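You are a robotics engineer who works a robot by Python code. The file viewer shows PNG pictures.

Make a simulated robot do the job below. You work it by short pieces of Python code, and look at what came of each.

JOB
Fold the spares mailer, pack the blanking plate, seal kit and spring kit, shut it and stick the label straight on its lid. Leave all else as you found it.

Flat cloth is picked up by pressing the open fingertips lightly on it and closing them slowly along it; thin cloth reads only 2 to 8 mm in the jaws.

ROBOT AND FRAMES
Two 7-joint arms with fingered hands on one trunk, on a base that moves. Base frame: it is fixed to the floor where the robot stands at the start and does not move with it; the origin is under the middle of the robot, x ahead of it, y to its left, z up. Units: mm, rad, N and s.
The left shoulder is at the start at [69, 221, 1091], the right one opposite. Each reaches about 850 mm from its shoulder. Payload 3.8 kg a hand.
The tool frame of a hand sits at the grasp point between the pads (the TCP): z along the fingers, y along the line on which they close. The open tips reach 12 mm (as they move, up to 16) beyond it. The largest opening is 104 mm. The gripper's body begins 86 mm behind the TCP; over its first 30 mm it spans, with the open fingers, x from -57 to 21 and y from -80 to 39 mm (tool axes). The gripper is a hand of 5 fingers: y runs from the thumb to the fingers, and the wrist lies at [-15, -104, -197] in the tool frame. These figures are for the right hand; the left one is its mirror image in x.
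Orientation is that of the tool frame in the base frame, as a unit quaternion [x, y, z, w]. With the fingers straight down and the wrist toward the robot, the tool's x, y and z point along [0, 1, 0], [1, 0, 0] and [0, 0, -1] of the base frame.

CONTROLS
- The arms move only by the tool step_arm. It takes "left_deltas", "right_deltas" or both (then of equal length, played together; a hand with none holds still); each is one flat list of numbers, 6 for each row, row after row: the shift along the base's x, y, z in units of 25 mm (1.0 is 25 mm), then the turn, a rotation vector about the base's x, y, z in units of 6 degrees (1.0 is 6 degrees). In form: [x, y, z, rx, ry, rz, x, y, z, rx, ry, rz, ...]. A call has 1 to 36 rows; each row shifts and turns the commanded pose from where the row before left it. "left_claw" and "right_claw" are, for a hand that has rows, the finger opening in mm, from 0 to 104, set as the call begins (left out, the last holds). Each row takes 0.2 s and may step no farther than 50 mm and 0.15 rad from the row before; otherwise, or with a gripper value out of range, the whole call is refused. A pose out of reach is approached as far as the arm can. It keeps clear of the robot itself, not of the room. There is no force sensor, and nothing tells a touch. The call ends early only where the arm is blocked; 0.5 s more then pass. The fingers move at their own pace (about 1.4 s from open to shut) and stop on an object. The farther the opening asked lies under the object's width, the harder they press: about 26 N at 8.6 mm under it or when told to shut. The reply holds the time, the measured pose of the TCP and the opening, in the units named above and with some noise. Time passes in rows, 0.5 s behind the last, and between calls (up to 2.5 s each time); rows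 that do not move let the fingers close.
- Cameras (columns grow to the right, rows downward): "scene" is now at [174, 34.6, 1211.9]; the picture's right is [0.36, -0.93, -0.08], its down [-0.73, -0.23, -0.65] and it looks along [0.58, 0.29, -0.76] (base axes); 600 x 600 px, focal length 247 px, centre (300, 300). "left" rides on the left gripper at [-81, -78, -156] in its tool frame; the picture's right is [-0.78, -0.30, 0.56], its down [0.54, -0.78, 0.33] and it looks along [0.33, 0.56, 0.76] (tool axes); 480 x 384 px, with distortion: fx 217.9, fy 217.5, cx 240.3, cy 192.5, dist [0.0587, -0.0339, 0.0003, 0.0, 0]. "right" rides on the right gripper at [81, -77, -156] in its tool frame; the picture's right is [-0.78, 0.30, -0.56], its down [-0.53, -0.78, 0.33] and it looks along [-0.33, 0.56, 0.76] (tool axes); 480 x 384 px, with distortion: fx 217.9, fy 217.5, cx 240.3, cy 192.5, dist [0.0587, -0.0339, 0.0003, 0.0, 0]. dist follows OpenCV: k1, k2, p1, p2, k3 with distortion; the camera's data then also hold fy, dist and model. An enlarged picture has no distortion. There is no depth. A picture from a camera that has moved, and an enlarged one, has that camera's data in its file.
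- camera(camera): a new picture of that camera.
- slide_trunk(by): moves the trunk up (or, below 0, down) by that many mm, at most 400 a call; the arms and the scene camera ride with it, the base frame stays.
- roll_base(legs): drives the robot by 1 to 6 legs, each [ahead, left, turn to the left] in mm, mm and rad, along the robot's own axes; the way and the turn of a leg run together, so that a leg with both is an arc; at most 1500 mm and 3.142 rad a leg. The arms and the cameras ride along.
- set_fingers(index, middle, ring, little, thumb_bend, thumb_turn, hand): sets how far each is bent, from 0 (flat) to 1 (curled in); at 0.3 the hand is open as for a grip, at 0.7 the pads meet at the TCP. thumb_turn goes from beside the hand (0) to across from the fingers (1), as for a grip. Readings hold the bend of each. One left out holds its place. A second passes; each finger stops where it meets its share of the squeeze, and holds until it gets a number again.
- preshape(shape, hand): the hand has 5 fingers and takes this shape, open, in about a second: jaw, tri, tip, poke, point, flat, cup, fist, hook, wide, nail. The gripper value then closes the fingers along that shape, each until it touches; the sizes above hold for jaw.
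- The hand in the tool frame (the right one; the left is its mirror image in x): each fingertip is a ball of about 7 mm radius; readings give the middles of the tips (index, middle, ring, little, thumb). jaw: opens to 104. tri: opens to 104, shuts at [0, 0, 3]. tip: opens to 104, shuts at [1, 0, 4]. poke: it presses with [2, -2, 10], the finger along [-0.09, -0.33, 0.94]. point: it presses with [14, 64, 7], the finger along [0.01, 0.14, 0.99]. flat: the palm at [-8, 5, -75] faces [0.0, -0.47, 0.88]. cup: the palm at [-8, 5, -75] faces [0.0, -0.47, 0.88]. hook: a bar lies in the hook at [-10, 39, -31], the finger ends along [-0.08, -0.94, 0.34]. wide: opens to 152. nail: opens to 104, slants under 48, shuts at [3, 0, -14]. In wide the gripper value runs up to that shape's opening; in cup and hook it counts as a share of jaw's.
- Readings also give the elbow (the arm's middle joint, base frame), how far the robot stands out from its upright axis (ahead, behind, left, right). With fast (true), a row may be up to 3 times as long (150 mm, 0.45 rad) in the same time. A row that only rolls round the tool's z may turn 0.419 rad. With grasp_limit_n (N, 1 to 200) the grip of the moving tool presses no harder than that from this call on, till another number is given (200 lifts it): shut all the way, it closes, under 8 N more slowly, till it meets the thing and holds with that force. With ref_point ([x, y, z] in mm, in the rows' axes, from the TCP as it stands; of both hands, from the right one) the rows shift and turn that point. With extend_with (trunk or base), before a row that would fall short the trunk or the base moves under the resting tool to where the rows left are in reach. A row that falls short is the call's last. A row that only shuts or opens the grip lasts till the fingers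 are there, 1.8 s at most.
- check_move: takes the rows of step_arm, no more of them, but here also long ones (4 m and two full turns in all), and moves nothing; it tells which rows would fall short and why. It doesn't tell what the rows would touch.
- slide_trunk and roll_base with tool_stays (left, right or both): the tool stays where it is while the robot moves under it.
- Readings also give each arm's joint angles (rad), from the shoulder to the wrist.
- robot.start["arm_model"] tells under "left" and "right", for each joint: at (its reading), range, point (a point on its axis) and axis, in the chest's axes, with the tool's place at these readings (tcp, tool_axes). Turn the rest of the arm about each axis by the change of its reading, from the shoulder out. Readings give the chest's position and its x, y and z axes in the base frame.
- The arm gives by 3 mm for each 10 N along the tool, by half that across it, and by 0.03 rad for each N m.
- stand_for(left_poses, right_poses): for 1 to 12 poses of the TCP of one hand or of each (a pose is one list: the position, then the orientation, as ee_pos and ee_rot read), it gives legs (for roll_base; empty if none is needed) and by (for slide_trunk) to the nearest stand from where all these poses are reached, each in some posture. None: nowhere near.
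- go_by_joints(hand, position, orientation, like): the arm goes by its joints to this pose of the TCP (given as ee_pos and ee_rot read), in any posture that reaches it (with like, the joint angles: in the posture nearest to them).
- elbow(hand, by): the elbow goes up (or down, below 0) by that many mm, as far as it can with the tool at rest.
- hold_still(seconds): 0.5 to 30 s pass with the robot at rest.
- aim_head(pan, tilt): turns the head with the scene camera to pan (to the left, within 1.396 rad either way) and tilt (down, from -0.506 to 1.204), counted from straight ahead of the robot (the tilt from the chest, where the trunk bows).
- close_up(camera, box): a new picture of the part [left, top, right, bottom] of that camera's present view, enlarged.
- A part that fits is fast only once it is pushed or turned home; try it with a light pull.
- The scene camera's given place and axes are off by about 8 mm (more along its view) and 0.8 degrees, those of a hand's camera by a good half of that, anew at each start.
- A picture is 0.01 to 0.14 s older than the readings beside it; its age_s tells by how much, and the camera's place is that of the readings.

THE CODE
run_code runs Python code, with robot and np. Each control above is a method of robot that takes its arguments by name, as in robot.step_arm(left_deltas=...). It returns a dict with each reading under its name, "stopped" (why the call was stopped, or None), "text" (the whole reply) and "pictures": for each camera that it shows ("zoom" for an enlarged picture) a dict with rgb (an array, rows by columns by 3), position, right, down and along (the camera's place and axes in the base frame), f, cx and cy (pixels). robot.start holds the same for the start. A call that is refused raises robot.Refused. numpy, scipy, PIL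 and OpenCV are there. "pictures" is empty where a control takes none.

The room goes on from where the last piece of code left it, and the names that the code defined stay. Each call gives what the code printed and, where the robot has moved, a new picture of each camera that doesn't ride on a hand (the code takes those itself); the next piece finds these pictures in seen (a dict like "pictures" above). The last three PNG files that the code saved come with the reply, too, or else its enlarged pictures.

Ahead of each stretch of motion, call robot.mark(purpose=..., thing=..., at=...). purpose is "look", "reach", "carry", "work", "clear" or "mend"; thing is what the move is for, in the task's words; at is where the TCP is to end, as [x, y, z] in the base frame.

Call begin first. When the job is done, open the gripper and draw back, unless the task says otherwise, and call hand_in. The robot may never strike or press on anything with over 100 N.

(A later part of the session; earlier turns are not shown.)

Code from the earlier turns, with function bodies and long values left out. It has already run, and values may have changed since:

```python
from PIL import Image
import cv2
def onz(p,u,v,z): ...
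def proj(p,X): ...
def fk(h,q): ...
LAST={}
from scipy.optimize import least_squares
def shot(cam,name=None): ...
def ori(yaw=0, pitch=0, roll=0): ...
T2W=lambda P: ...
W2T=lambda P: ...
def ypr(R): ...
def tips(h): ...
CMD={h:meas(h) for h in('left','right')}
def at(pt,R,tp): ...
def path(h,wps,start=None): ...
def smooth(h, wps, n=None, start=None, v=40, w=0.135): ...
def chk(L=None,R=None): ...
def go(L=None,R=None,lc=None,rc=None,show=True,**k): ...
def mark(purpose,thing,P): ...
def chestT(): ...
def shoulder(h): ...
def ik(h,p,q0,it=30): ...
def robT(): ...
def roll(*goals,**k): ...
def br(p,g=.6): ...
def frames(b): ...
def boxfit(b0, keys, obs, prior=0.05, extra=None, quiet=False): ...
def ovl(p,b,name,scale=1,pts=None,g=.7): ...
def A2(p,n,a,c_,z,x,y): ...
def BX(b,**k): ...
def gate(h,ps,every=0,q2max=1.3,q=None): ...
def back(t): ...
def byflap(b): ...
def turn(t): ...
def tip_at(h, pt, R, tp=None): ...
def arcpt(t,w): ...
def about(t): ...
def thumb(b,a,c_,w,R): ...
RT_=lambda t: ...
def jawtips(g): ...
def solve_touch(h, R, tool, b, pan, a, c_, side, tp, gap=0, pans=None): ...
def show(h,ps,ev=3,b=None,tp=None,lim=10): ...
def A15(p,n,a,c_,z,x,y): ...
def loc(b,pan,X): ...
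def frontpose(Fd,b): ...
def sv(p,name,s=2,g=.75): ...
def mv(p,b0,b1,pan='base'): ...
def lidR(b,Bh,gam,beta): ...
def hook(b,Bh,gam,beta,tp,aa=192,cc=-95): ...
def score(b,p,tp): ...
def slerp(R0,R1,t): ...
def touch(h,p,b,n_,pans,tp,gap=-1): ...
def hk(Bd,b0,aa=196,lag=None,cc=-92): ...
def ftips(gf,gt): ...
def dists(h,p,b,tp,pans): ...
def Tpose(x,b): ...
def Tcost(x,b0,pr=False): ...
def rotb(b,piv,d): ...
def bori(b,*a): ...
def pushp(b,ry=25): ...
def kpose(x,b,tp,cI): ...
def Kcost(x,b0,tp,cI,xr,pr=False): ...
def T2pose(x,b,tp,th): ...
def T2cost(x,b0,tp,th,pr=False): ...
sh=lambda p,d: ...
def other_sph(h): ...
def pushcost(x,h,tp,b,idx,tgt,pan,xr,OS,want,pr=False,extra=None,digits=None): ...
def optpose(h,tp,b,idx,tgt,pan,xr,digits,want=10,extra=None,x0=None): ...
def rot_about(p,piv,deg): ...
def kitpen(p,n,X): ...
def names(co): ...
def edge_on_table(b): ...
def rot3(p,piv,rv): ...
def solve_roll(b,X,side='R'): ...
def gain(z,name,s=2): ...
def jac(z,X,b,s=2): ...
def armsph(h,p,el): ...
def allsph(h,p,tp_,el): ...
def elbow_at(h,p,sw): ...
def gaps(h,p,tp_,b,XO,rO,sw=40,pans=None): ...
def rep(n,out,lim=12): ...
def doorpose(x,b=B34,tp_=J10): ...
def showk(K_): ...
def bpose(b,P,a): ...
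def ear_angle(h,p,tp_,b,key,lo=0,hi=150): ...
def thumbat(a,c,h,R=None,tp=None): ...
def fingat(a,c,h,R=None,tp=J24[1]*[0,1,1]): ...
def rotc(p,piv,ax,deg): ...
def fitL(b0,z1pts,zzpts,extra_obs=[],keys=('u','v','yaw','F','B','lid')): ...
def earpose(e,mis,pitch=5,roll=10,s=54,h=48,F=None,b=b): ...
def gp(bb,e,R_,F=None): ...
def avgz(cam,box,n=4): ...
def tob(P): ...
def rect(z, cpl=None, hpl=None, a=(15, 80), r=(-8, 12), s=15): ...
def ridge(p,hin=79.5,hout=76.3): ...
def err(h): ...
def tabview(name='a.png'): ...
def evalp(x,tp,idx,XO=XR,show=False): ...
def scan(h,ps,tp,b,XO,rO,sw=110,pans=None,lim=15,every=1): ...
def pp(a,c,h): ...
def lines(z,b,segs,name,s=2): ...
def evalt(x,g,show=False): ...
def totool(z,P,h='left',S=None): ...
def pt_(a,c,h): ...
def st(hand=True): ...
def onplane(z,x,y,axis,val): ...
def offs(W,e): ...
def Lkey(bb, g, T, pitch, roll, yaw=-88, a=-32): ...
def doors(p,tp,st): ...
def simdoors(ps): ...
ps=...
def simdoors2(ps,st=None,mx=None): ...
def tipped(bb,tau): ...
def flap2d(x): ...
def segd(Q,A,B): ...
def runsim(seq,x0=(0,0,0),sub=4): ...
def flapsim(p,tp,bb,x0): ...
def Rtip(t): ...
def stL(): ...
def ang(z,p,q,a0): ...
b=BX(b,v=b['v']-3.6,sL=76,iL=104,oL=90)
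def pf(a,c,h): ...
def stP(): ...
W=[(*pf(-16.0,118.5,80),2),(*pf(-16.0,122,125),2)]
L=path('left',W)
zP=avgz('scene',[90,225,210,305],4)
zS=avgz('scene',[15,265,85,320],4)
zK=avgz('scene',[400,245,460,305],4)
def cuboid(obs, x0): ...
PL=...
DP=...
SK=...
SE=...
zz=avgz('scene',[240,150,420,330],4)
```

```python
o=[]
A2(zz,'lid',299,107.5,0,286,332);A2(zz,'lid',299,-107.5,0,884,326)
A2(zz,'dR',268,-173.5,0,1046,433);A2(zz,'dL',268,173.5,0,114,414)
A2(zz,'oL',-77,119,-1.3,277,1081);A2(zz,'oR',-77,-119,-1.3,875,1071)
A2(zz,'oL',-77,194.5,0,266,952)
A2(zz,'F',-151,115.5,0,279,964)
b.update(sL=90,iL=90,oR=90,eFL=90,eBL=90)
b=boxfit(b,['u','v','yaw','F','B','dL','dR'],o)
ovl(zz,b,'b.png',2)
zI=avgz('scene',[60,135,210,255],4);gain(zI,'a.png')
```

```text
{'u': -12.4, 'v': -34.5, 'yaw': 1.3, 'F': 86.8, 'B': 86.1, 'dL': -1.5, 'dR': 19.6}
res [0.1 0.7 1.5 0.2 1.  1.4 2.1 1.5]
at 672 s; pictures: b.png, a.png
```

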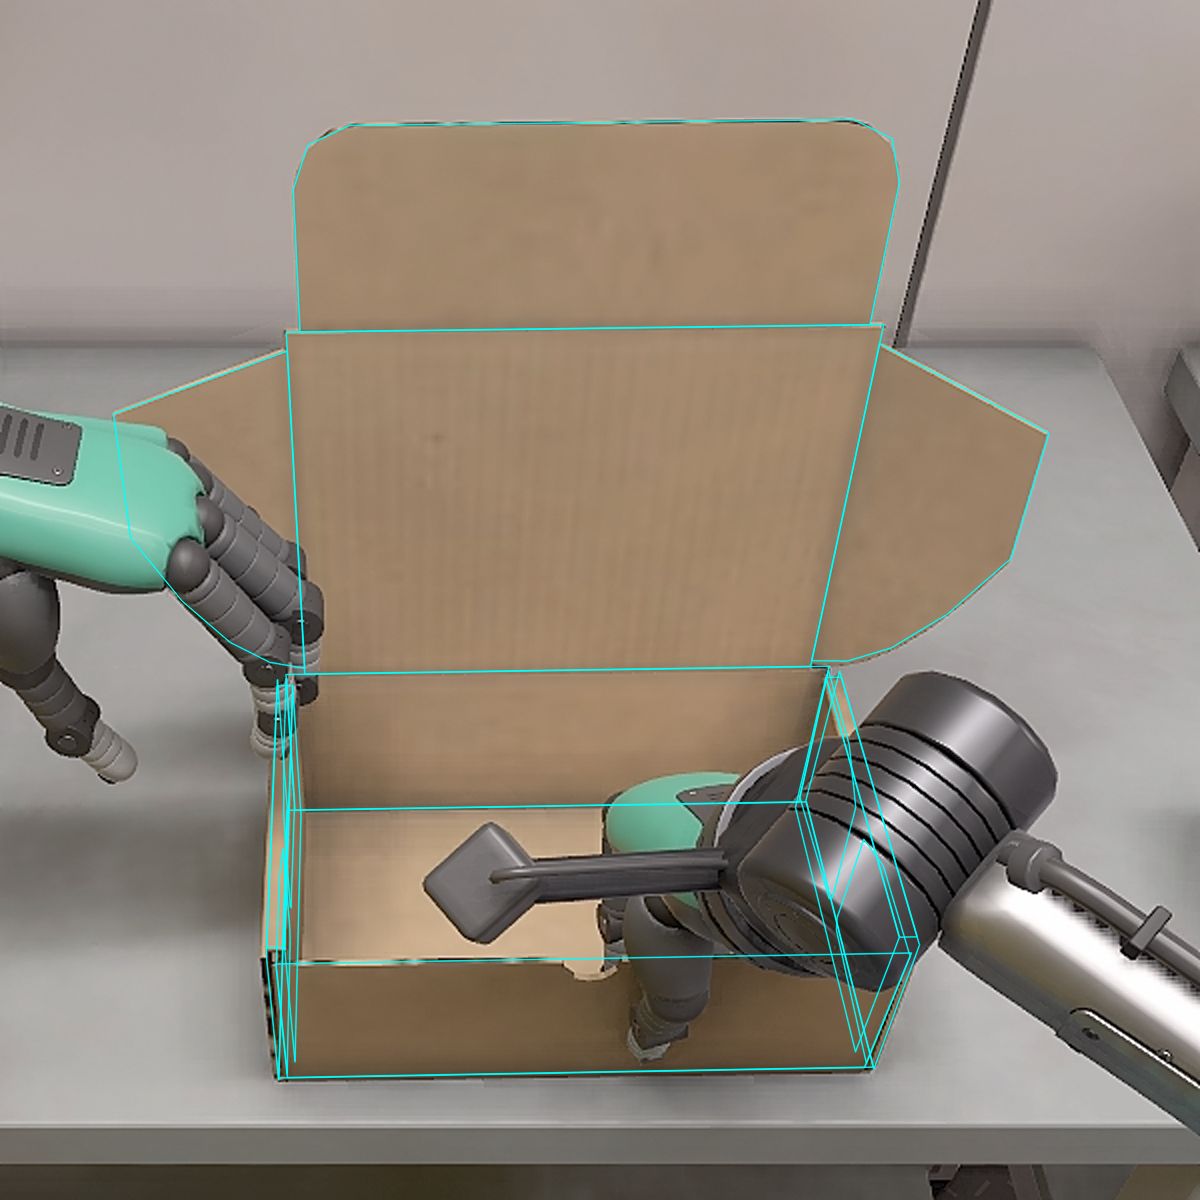

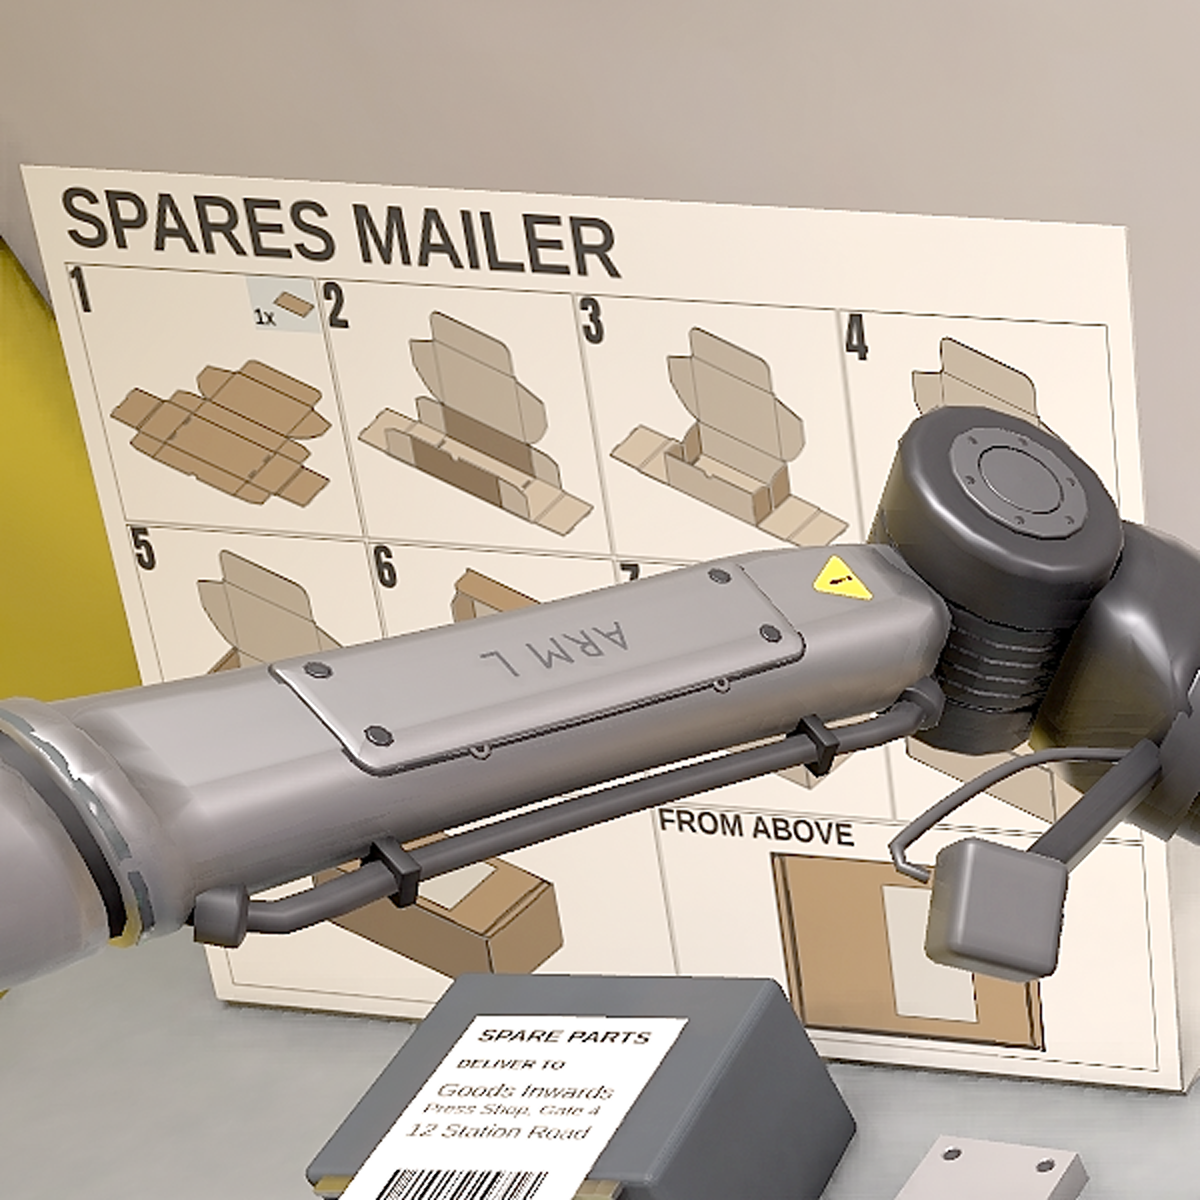

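```python
print(robT(),shoulder('left'),shoulder('right'))
fb=frames(b)['base']; Mi=np.linalg.inv(fb)
D=np.array([-515,95,0])-np.r_[robT()[0][:2],0];print(D)
sh=lambda p:(p[0]-D,p[1])
Rpl=ori(PL[2],0,-4);Ppl=at([PL[0],PL[1],9.5],Rpl,[2.5,0,4]);print(Ppl[0],Rpl[:,0])
Rse=ori(90+SE[2],0,-20);Pse=at([SE[0],SE[1],33],Rse,[-2,0,3.5])
Rsk=ori(90+SK[2],0,-4);Psk=at([SK[0],SK[1],10],Rsk,[2.5,0,4])
up=lambda p,d:(p[0]+[0,0,d],p[1])
Bpl=bpose(b,(5,38,17),(-90,0,-4));Bse=bpose(b,(0,-30,40),(90,0,-20));Bsk=bpose(b,(5,38,31),(-90,0,-4))
L1=smooth('left',[(np.array([-45,215,150]),ori(-50,8,0)),sh(up(Ppl,100))])
q,_=gate('left',L1,3)
for nm,W in [('plate',[Ppl]),('toBox',[up(Ppl,100),up(Bpl,110),Bpl]),('kit',[up(Bpl,110),(np.array([-90,500,170]),ori(-10,0,0)),up(Psk,90),Psk])]:
    st_=L1[-1] if nm=='plate' else ps[-1]
    ps=smooth('left',[sh(w) for w in W],start=st_);print(nm);q,_=gate('left',ps,5,q=q)
R1=smooth('right',[(CMD['right'][0]+[0,0,75],CMD['right'][1]),(np.array([-85,-230,150]),ori(45,0,-10)),sh(up(Pse,95))])
q,_=gate('right',R1,3)
ps=smooth('right',[sh(Pse),sh(up(Pse,100)),sh(up(Bse,100)),sh(Bse)],start=R1[-1]);q,_=gate('right',ps,3,q=q)
```

```text
(array([-589.4 ,   30.23, -849.5 ]), -0.002357887130916947) [-566.21  251.89  415.24] [-567.13 -190.31  415.28]
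[74.4  64.77  0.  ]
[ 47.93 389.28  13.66] [ 0.16  0.98 -0.07]
   0 [ 146.   72. -168.  126.  -74.   89.  184.] elbow [-330.  422.  376.] wd [537.]
   3 [ 165.   95. -188.  157.  -97.   61.  234.] elbow [-373.  473.  414.] wd [481.]
   6 [ 190.  103. -218.  170. -131.   45.  297.] elbow [-397.  490.  448.] wd [454.]
   9 [ 213.   92. -257.  167.  161.  -34.   46.] elbow [-389.  474.  488.] wd [461.]
   10 [ 210.   91. -257.  163.  150.  -37.   65.] elbow [-385.  472.  484.] wd [469.]
left end q [ 210.   91. -257.  163.  150.  -37.   65.] bad [(7, np.float64(0.08), np.float64(0.88), np.float64(0.39)), (8, np.float64(1.09), np.float64(0.77), np.float64(0.42)), (9, np.float64(0.0), np.float64(0.92), np.float64(2.55))]
plate
   0 [ 201.   88. -257.  159.  142.  -30.   74.] elbow [-373.  466.  470.] wd [477.]
   2 [ 182.   80. -256.  147.  117.  -18.  100.] elbow [-350.  449.  437.] wd [501.]
left end q [ 182.   80. -256.  147.  117.  -18.  100.] bad []
toBox
   0 [ 195.   85. -257.  155.  135.  -26.   81.] elbow [-365.  461.  460.] wd [484.]
   5 [ 208.   82. -253.  161.  207.  -34.   -9.] elbow [-367.  454.  489.] wd [472.]
   10 [ 190.   40. -226.  148.  237.  -46.  -52.] elbow [-295.  345.  478.] wd [498.]
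   15 [ 164.   14. -201.  108.  243.  -80.  -98.] elbow [-273.  266.  412.] wd [562.]
   17 [ 144.    6. -201.   88.  242.  -76. -112.] elbow [-279.  242.  354.] wd [586.]
left end q [ 144.    6. -201.   88.  242.  -76. -112.] bad []
kit
   0 [ 155.   11. -202.  101.  242.  -77. -104.] elbow [-274.  257.  386.] wd [572.]
   5 [ 191.   32. -220.  148.  236.  -52.  -54.] elbow [-289.  319.  484.] wd [498.]
   10 [ 231.   88. -257.  204.  166.  -40.   26.] elbow [-399.  467.  524.] wd [375.]
   15 [ 256.  182. -256.  208.  129.  -99.   14.] elbow [-578.  539.  355.] wd [367.]
   20 [ 241.  161. -257.  144.  156.  -72.   10.] elbow [-544.  544.  402.] wd [505.]
   25 [ 170.  119. -254.   98.  241.  -25.  -16.] elbow [-439.  516.  402.] wd [575.]
left end q [ 170.  119. -254.   98.  241.  -25.  -16.] bad [(12, np.float64(0.0), np.float64(1.32), np.float64(0.21)), (13, np.float64(0.0), np.float64(1.52), np.float64(0.2)), (14, np.float64(0.0), np.float64(1.69), np.float64(0.17)), (15, np.float64(0.0), np.float64(1.82), np.float64(0.13)), (16, np.float64(0.0), np.float64(1.91), np.float64(0.09)), (17, np.float64(0.0), np.float64(1.93), np.float64(0.1))]
   0 [  64.   55.  -81.  187.   42. -139.   73.] elbow [-403. -325.  212.] wd [417.]
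   3 [  69.   70.  -73.  196.   66. -135.   44.] elbow [-407. -364.  241.] wd [396.]
   6 [  61.  104.  -58.  191.  114. -111.  -21.] elbow [-459. -434.  293.] wd [409.]
   9 [  56.  116.  -48.  166.  160. -108. -102.] elbow [-480. -452.  316.] wd [464.]
   12 [  72.  104.  -47.  118.  177. -138. -177.] elbow [-448. -436.  308.] wd [549.]
right end q [  72.  104.  -47.  118.  177. -138. -177.] bad []
   0 [  67.   99.  -49.  111.  176. -133. -185.] elbow [-445. -427.  292.] wd [559.]
   3 [  65.   94.  -50.  102.  174. -129. -193.] elbow [-440. -418.  280.] wd [570.]
   6 [  72.  105.  -47.  118.  177. -139. -176.] elbow [-447. -437.  310.] wd [548.]
   9 [  66.  106.  -49.  141.  175. -131. -160.] elbow [-456. -438.  304.] wd [511.]
   12 [  67.   97.  -58.  168.  159. -120. -130.] elbow [-442. -422.  286.] wd [458.]
   15 [  73.   85.  -68.  177.  145. -119. -114.] elbow [-418. -398.  271.] wd [440.]
   18 [  65.   82.  -72.  169.  142. -109. -123.] elbow [-427. -390.  252.] wd [456.]
   19 [  60.   79.  -74.  163.  140. -103. -130.] elbow [-431. -383.  241.] wd [470.]
right end q [  60.   79.  -74.  163.  140. -103. -130.] bad []
at 672 s; pictures: none, as the robot has not moved
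```

```python
def fkT(h,q):
    A,c=chestT();P,R,pts,ax=fk(h,q);return (A@P+c,A@R),A@pts[3]+c
q0=np.array(LAST['left_joint angles']);tgt=sh(up(Ppl,110))
for seed in ([.9,.6,-1.1,1.6,.3,-1.0,.8],[1.2,.7,-1.4,1.5,.1,-.7,1.2],[.6,.55,-.85,1.8,.34,-1.25,.75]):
    q1,e,el=ik('left',tgt,seed);print(q1.round(2),e,el)
    for t in np.linspace(0,1,6):
        p,el=fkT('left',q0+(q1-q0)*t);print('   ',round(t,1),p[0].round(),ypr(p[1]).round(),el.round())
```

```text
[ 0.85  1.04 -0.86  1.64  1.07 -0.99  0.37] 4.392804974874489e-08 [-430.7   491.87  314.24]
    0.0 [-30. 109. 126.] [-90.  15.   1.] [-312.  390.  364.]
    0.2 [ 38.  87. 190.] [-76.  38.  12.] [-331.  413.  344.]
    0.4 [ 98. 146. 228.] [-49.  49.   9.] [-353.  435.  329.]
    0.6 [113. 235. 211.] [-21.  42.   0.] [-378.  455.  318.]
    0.8 [ 69. 301. 161.] [-7. 24. -3.] [-404.  474.  313.]
    1.0 [-26. 325. 124.] [-9.  0. -4.] [-431.  492.  314.]
[ 1.5   1.13 -1.7   1.64  1.26 -0.73  0.51] 1.1630930370719975e-07 [-416.39  503.43  394.36]
    0.0 [-30. 109. 126.] [-90.  15.   1.] [-312.  390.  364.]
    0.2 [ 29. 102. 189.] [-78.  33.  11.] [-328.  417.  370.]
    0.4 [ 82. 150. 228.] [-57.  43.  11.] [-346.  442.  377.]
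    0.6 [101. 226. 220.] [-31.  39.   4.] [-367.  465.  383.]
    0.8 [ 65. 294. 173.] [-14.  23.  -1.] [-391.  486.  389.]
    1.0 [-26. 325. 124.] [-9.  0. -4.] [-416.  503.  394.]
[ 0.64  0.89 -0.53  1.64  0.94 -1.13  0.26] 8.596471457501076e-06 [-434.6   469.96  269.37]
    0.0 [-30. 109. 126.] [-90.  15.   1.] [-312.  390.  364.]
    0.2 [ 42.  72. 196.] [-77.  40.  14.] [-330.  406.  335.]
    0.4 [107. 131. 237.] [-48.  52.  11.] [-351.  422.  310.]
    0.6 [122. 226. 215.] [-17.  44.   0.] [-377.  438.  290.]
    0.8 [ 73. 297. 161.] [-5. 24. -2.] [-405.  454.  277.]
    1.0 [-26. 325. 124.] [-9.  0. -4.] [-435.  470.  269.]
at 672 s; pictures: none, as the robot has not moved
```

```python
from scipy.interpolate import PchipInterpolator
q1,e,el=ik('left',tgt,[.9,.6,-1.1,1.6,.3,-1.0,.8])
qs=[];Pw=PchipInterpolator([0,.3,.65,1],[CMD['left'][0],[-40,165,180],[-30,265,185],tgt[0]])
for t in np.linspace(0,1,15)[1:]:
    qr=q0+(q1-q0)*t
    f=lambda x:np.r_[(fkT('left',np.r_[x,qr[4:]])[0][0]-Pw(t))/3,(x-qr[:4])*3]
    qs.append(np.r_[least_squares(f,qr[:4]).x,qr[4:]])
L1=[fkT('left',q)[0] for q in qs];L1[-1]=tgt
for q,p in zip(qs,L1): print(q.round(2),p[0].round(),ypr(p[1]).round())
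L1=path('left',[(p[0],p[1],1) for p in L1]);print(len(L1))
q,_=gate('left',L1,2)
R1=smooth('right',[(CMD['right'][0]+[2,0,75],CMD['right'][1]),(np.array([-85,-230,150]),ori(45,0,-10)),sh(up(Pse,100))])
chk(L1+smooth('left',[(np.array([-120,420,150]),ori(35,0,0))],start=L1[-1]),R1)
scan('left',L1,jawtips(100),b,None,None,sw=80,lim=40,every=2)
scan('right',R1,jawtips(45),b,None,None,sw=40,lim=30,every=1)
```

```text
[ 1.38  0.75 -1.6   1.26 -0.57  0.88  1.6 ] [-35. 122. 142.] [-86.  24.   5.]
[ 1.32  0.89 -1.56  1.4  -0.44  0.73  1.5 ] [-38. 134. 159.] [-81.  31.   8.]
[ 1.26  0.99 -1.52  1.53 -0.32  0.59  1.41] [-39. 147. 172.] [-75.  37.   9.]
[ 1.19  1.08 -1.47  1.64 -0.19  0.45  1.31] [-40. 162. 179.] [-67.  40.   9.]
[ 1.13  1.15 -1.43  1.73 -0.07  0.3   1.22] [-39. 179. 181.] [-59.  41.   8.]
[ 1.08  1.21 -1.38  1.81  0.06  0.16  1.12] [-37. 200. 183.] [-50.  41.   7.]
[ 1.03  1.26 -1.33  1.88  0.18  0.02  1.03] [-34. 223. 184.] [-42.  39.   6.]
[ 0.99  1.29 -1.27  1.92  0.31 -0.13  0.94] [-32. 245. 185.] [-36.  37.   6.]
[ 0.96  1.3  -1.2   1.95  0.44 -0.27  0.84] [-30. 263. 185.] [-30.  33.   6.]
[ 0.93  1.29 -1.14  1.96  0.56 -0.41  0.75] [-29. 278. 182.] [-25.  28.   6.]
[ 0.9   1.26 -1.07  1.94  0.69 -0.56  0.65] [-28. 292. 173.] [-20.  23.   5.]
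[ 0.88  1.2  -1.    1.88  0.81 -0.7   0.56] [-27. 305. 159.] [-16.  16.   3.]
[ 0.86  1.13 -0.93  1.78  0.94 -0.84  0.46] [-27. 315. 142.] [-12.   8.   0.]
[ 0.85  1.04 -0.86  1.64  1.07 -0.99  0.37] [-26. 325. 124.] [-9. -0. -4.]
19
   0 [ 138.   68. -160.  118.  -66.   95.  166.] elbow [-327.  413.  359.] wd [548.]
   2 [ 130.   82. -151.  133.  -58.   82.  159.] elbow [-355.  445.  350.] wd [524.]
   4 [ 121.   94. -143.  147.  -49.   68.  153.] elbow [-383.  470.  343.] wd [500.]
   6 [ 107.  107. -131.  164.  -36.   46.  143.] elbow [-420.  494.  337.] wd [467.]
   8 [  94.  120. -122.  181.  -25.   17.  140.] elbow [-455.  513.  341.] wd [430.]
   10 [ 126.  130. -157.  192.  -18.  -12.  149.] elbow [-465.  525.  379.] wd [404.]
   12 [ 172.  129. -202.  196.   26.  -33.  124.] elbow [-458.  525.  414.] wd [395.]
   14 [ 192.  119. -221.  188.   73.  -46.   99.] elbow [-436.  514.  439.] wd [414.]
   16 [ 197.  111. -229.  178.  103.  -49.   84.] elbow [-419.  503.  450.] wd [436.]
   18 [ 197.  103. -232.  164.  142.  -52.   60.] elbow [-399.  490.  456.] wd [467.]
left end q [ 197.  103. -232.  164.  142.  -52.   60.] bad [(11, np.float64(0.0), np.float64(1.31), np.float64(0.28))]
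check 25 rows: every row is in reach
left fingertips at the last pose, as now bent (base frame): [[440.0, 340.0, 999.0], [426.0, 350.0, 999.0], [413.0, 361.0, 1003.0], [402.0, 371.0, 1015.0], [399.0, 295.0, 1000.0]]
right fingertips at the last pose, as now bent (base frame): [[734.0, -435.0, 975.0], [749.0, -433.0, 983.0], [763.0, -430.0, 990.0], [772.0, -428.0, 1007.0], [741.0, -447.0, 977.0]]
0 [-17. 152. 131.] [-88.  19.   3.] 548.0 {}
2 [-20. 163. 149.] [-84.  27.   6.] 524.0 {}
4 [-22. 176. 164.] [-78.  34.   9.] 500.0 {}
6 [-23. 197. 178.] [-67.  40.   9.] 467.0 {}
8 [-19. 235. 181.] [-50.  41.   7.] 430.0 {}
10 [-13. 280. 183.] [-36.  37.   6.] 404.0 {}
12 [ -9. 313. 181.] [-25.  28.   6.] 395.0 {}
14 [ -7. 339. 158.] [-16.  16.   3.] 414.0 {}
16 [ -6. 350. 141.] [-12.   8.   0.] 436.0 {}
18 [ -6. 359. 122.] [-9. -0. -4.] 467.0 {}
0 [-76. -25.  83.] [ 8. -2.  1.] 418.0 {'F': ('thumbtip', 18.1)}
1 [-75. -25. 112.] [ 8. -2.  0.] 411.0 {}
2 [-75. -36. 124.] [15. -1. -1.] 405.0 {}
3 [-75. -64. 134.] [22. -0. -3.] 398.0 {}
4 [ -76. -103.  141.] [29. -0. -5.] 395.0 {}
5 [ -77. -145.  146.] [36.  0. -7.] 399.0 {}
6 [ -77. -184.  148.] [43.  0. -9.] 409.0 {}
7 [ -77. -215.  148.] [ 50.   0. -11.] 422.0 {}
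8 [ -75. -246.  148.] [ 57.   1. -13.] 441.0 {}
9 [ -73. -276.  147.] [ 64.   1. -15.] 463.0 {}
10 [ -69. -306.  144.] [ 71.   1. -17.] 489.0 {}
11 [ -65. -336.  140.] [ 78.   1. -18.] 518.0 {}
12 [ -60. -366.  134.] [ 85.  -0. -20.] 548.0 {}
at 672 s; pictures: scene
```

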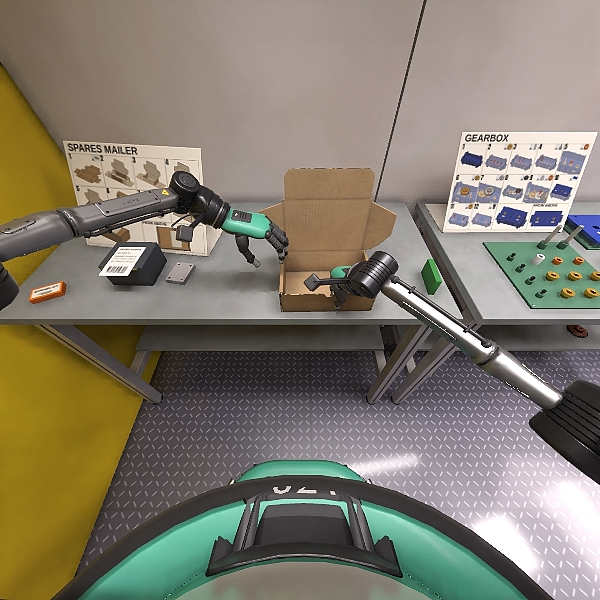

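```python
c0=CMD['right'];s1=(c0[0]+[2,0,3],c0[1])
R1=[s1,s1]+smooth('right',[(c0[0]+[2,0,75],c0[1]),(np.array([-85,-230,150]),ori(45,0,-10)),sh(up(Pse,100))],n=17,start=s1)
mark('reach','blanking plate',up(Ppl,110)[0])
go(L1,R1,lc=100,rc=45);
```

```text
t 676.8 stopped None
  left [-25.06 321.94 126.2 ] [-9.25  0.57 -3.87] err [ 1.41 -2.57  2.54] grip 96.1 elbow [-405.  497.  439.] q [ 185  107 -215  165  135  -58   60]
  right [ -60.25 -401.25  131.2 ] [ 85.69   1.55 -19.71] err [ 3.33  0.56 -4.4 ] grip 44.4 elbow [-443. -433.  308.] q [  74  102  -48  113  178 -140 -179]
at 677 s; pictures: scene
```

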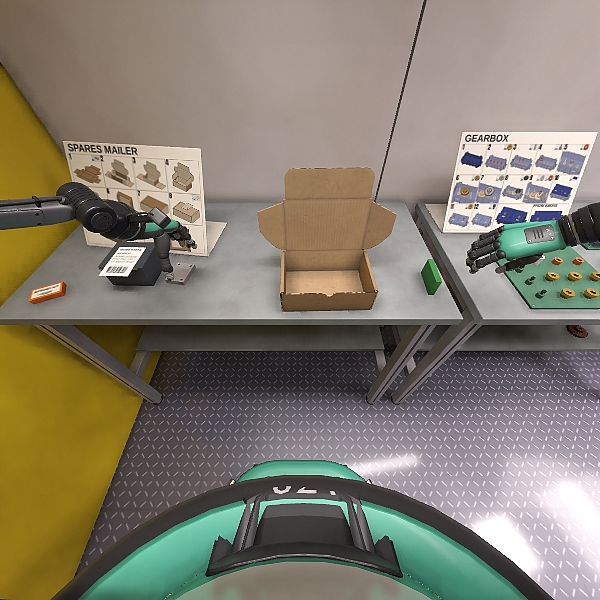

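```python
zb=avgz('scene',[265,235,390,325],4);gain(zb,'a.png')
mark('reach','blanking plate',up(Ppl,110)[0])
roll((-515,95,0))
zl=shot('left');zr=shot('right')
def cubl(x):
    c_,s_=np.cos(np.radians(x[2])),np.sin(np.radians(x[2]));P=lambda sa,sb,t:np.array([x[0]+sa*x[3]/2*c_-sb*x[4]/2*s_,x[1]+sa*x[3]/2*s_+sb*x[4]/2*c_,t*x[5]])
    cs=[(1,1),(1,-1),(-1,-1),(-1,1)];S=[]
    for i in range(4):
        S+=[(P(*cs[i],1),P(*cs[(i+1)%4],1)),(P(*cs[i],0),P(*cs[(i+1)%4],0)),(P(*cs[i],0),P(*cs[i],1))]
    return S
def draw(z,segs,name,s=2):
    im=np.ascontiguousarray(cv2.resize(br(z,.75)['rgb'],None,fx=s,fy=s,interpolation=cv2.INTER_CUBIC))
    for A_,B_ in segs:
        pts=proj(z,T2W(np.linspace(A_,B_,6)))*s
        cv2.polylines(im,[(pts*16-8).astype(np.int32)],False,(255,0,255),1,cv2.LINE_AA,4)
    Image.fromarray(im).save(name)
def around(cam,P,half):
    z=shot(cam);x,y=proj(z,T2W(P))[0];hy=half if cam=='scene' else half*.8
    H_,W_=z['rgb'].shape[:2];x=min(max(x,half),W_-half);y=min(max(y,hy),H_-hy)
    return avgz(cam,[int(x-half),int(y-hy),int(x+half),int(y+hy)],3)
zl=around('left',[PL[0],PL[1],7],80);draw(zl,cubl(PL)+cubl(DP),'b.png')
zr=around('right',[SE[0],SE[1],27],80);draw(zr,cubl(SE),'c.png')
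```

```text
t 678.5 stopped None
  left [ 50.58 387.45 125.9 ] [-9.25  0.57 -3.87] err [0. 0. 0.] grip 96.1 elbow [-330.  559.  439.] q [ 185  107 -215  165  135  -58   60]
  right [  15.53 -336.85  130.8 ] [ 85.68   1.57 -19.58] err [0. 0. 0.] grip 44.4 elbow [-368. -367.  305.] q [  74  102  -48  113  178 -140 -179]
robot [-514.75   95.33] -0.2 [641.0, 385.0, 540.0, 596.0]
at 679 s; pictures: scene, a.png, b.png, c.png
```

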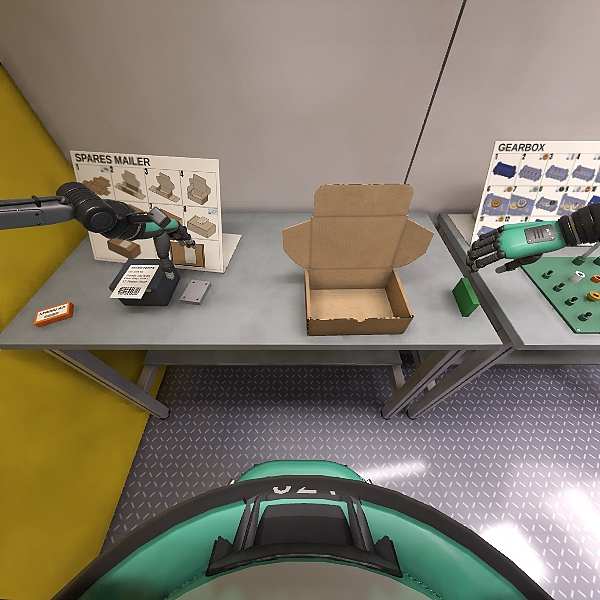

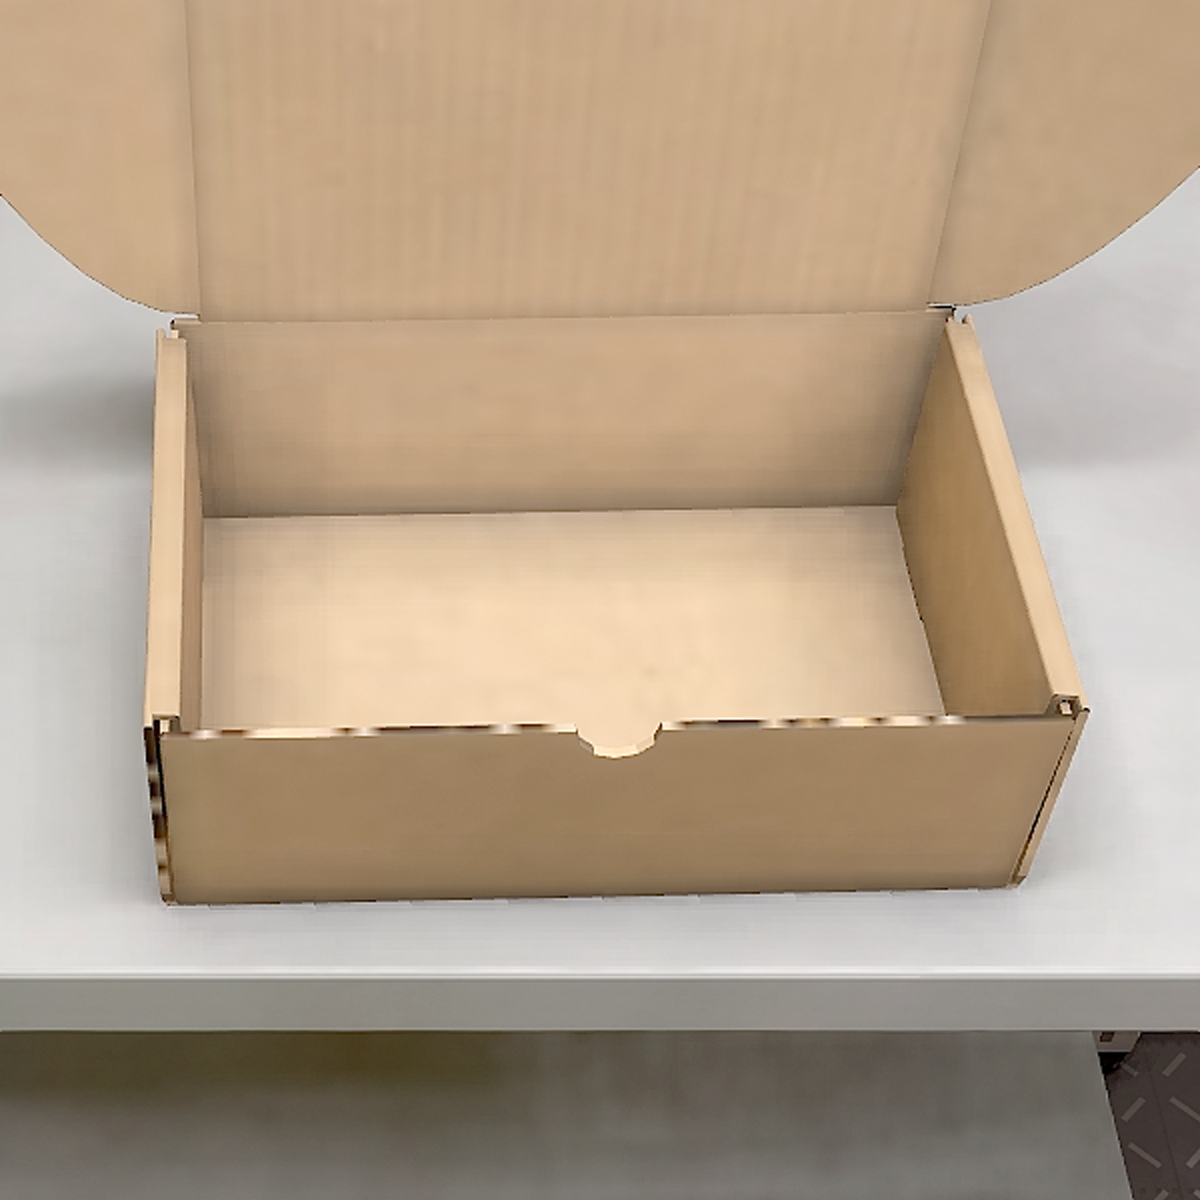

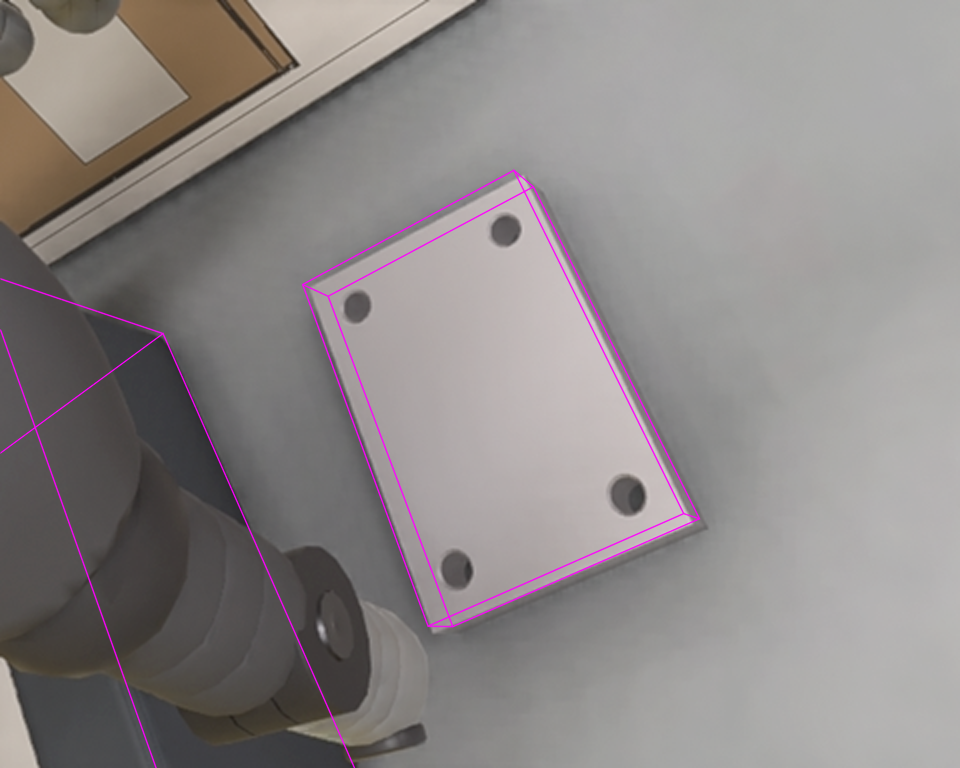

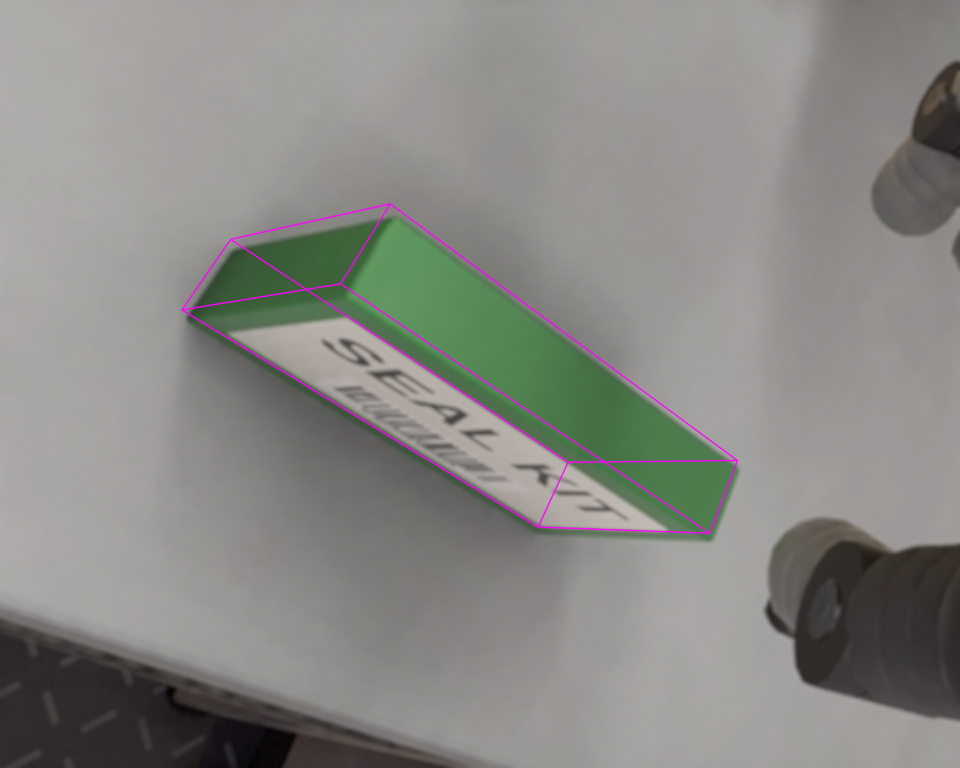

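```python
PL[:2]+=[-1.2,-.5];SE[:2]+=[.5,-1.5]
print(LAST['left_fingertips'],LAST['right_fingertips'])
tl_=np.array(LAST['left_fingertips']);tr_=np.array(LAST['right_fingertips'])
yl=(tl_[:2,1].mean()+tl_[4,1])/2;yr=(tr_[:3,1].mean()+tr_[4,1])/2;print(yl,yr)
Ppl=at([PL[0],PL[1],9.5],Rpl,[2.5,yl,4]);Pse=at([SE[0],SE[1],33],Rse,[-2,yr,3.5])
L=path('left',[(*up(Ppl,35),3),(*up(Ppl,7),2)]);R=path('right',[(*up(Pse,45),2),(*up(Pse,3),3)])
mark('reach','blanking plate',Ppl[0]);go(L,R);print(tips('left').round(1));print(tips('right').round(1))
zl=around('left',[PL[0],PL[1],7],110);draw(zl,cubl(PL),'b.png')
zr=around('right',[SE[0],SE[1],27],110);draw(zr,cubl(SE),'c.png')
```

```text
[[-5.8, 55.1, 4.1], [11.1, 57.5, 4.3], [28.4, 57.1, 0.7], [42.9, 56.0, -18.5], [-0.5, -56.4, 1.9]] [[5.7, 29.4, 4.2], [-10.9, 29.5, 4.1], [-28.3, 29.8, 1.6], [-42.5, 31.6, -12.4], [0.4, -31.7, 2.9]]
-0.05000000000000071 -1.0666666666666664
t 680.7 stopped None
  left [ 45.74 387.84  22.6 ] [-9.35 -0.16 -3.89] err [-1.04 -0.93  1.94] grip 96.1 elbow [-307.  545.  395.] q [ 157   98 -211  149  118  -40   71]
  right [  10.13 -336.9    38.4 ] [ 85.68   0.08 -20.23] err [-1.28  0.57 -0.2 ] grip 44.4 elbow [-368. -352.  277.] q [  65   93  -49  100  174 -129 -195]
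[[ 99.1 372.9  18.7]
 [104.2 389.1  17.4]
 [106.7 406.5  19.8]
 [108.2 422.2  38. ]
 [-10.  396.4  20.9]]
[[   8.5 -307.3   32.5]
 [  24.  -308.4   38.4]
 [  39.4 -309.2   46.7]
 [  48.  -308.1   64.8]
 [   8.4 -368.6   35.5]]
at 681 s; pictures: scene, b.png, c.png
```

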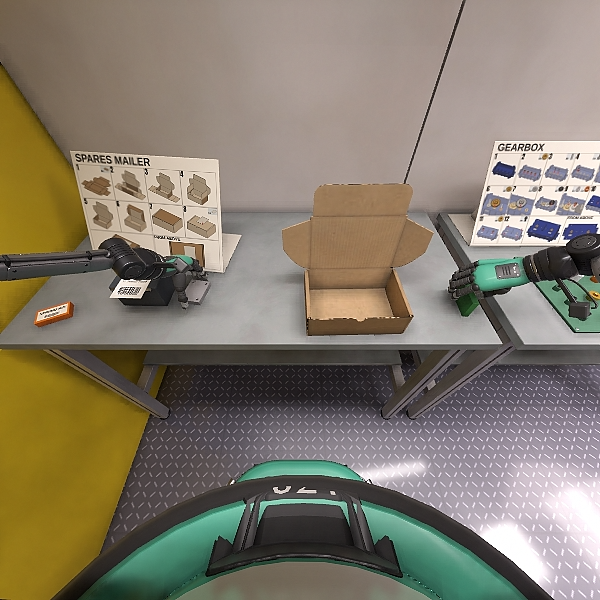

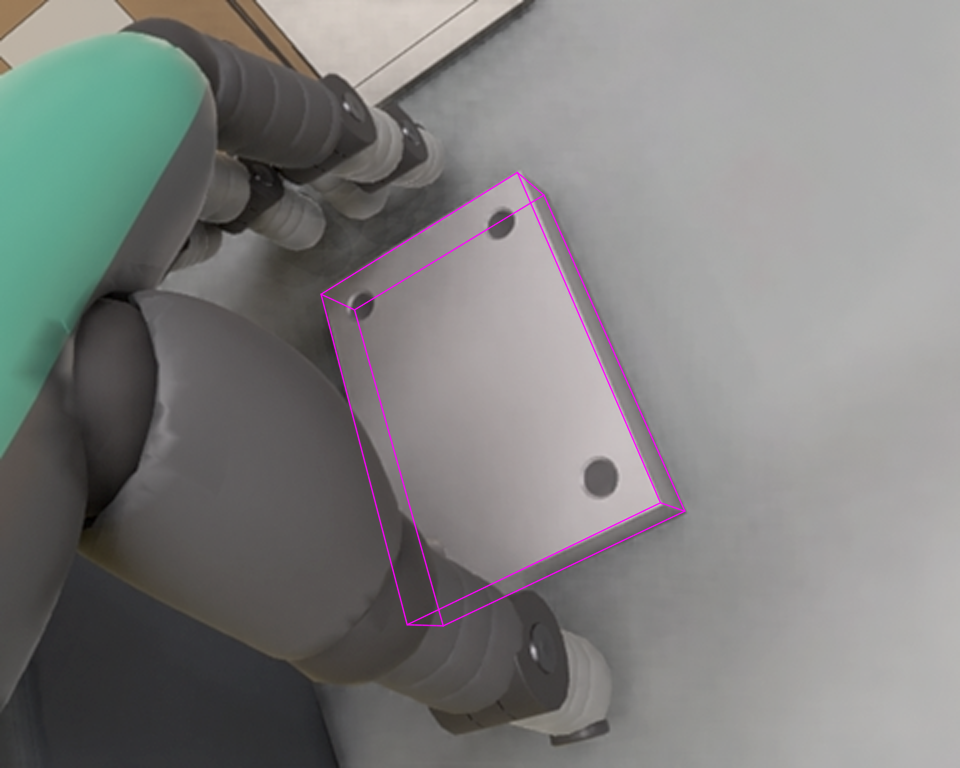

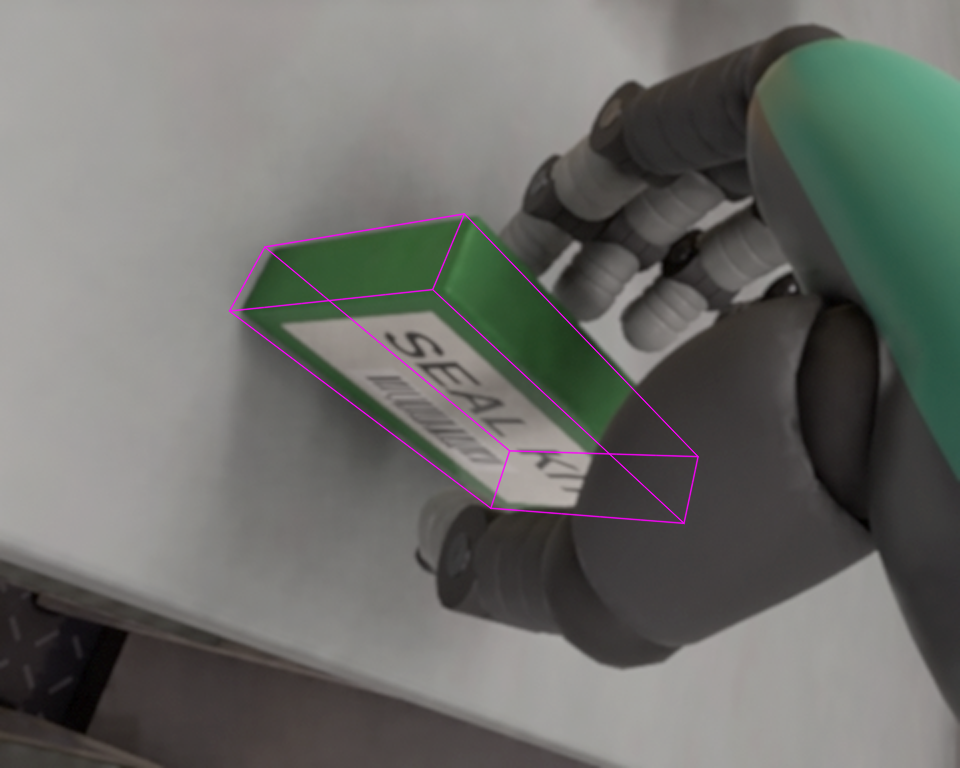

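```python
cl=CMD['left'];cr=CMD['right']
pl=(cl[0]+[.8,.7,-9.6],ori(PL[2],1.2,-4));pr=(cr[0]+[2.5,-.8,-2],cr[1])
go(path('left',[(*pl,2)]),path('right',[(*pr,2)]),show=False);print(tips('left').round(1))
go([pl],[pr],lc=0,rc=0);print(tips('left').round(1));print(tips('right').round(1))
zl=around('left',[PL[0],PL[1],7],110);draw(zl,cubl(PL),'b.png')
zr=around('right',[SE[0],SE[1],27],110);draw(zr,cubl(SE),'c.png')
```

```text
[[100.9 373.6   9.6]
 [106.  389.8   8.2]
 [108.4 407.2  10.6]
 [109.6 423.1  28.6]
 [ -8.3 397.    9.2]]
t 684.6 stopped None
  left [ 46.25 388.4   13.5 ] [-9.38  1.44 -4.18] err [-1.32 -1.07  2.44] grip 72.8 elbow [-309.  546.  389.] q [ 154   98 -210  148  113  -36   75]
  right [  14.01 -337.91   35.7 ] [ 85.68   0.08 -20.23] err [ 0.1   0.36 -0.9 ] grip 6.7 elbow [-362. -351.  274.] q [  66   91  -50   98  173 -129 -196]
[[ 91.1 374.2   9.1]
 [ 92.3 391.7  10.2]
 [ 94.7 407.3  12.7]
 [ 98.  423.8  25.5]
 [  6.8 393.9   9.1]]
[[  13.1 -329.    29.7]
 [  26.6 -329.5   35.4]
 [  40.2 -334.4   45. ]
 [  50.2 -335.9   62. ]
 [  13.4 -352.8   32.7]]
at 685 s; pictures: scene, b.png, c.png
```

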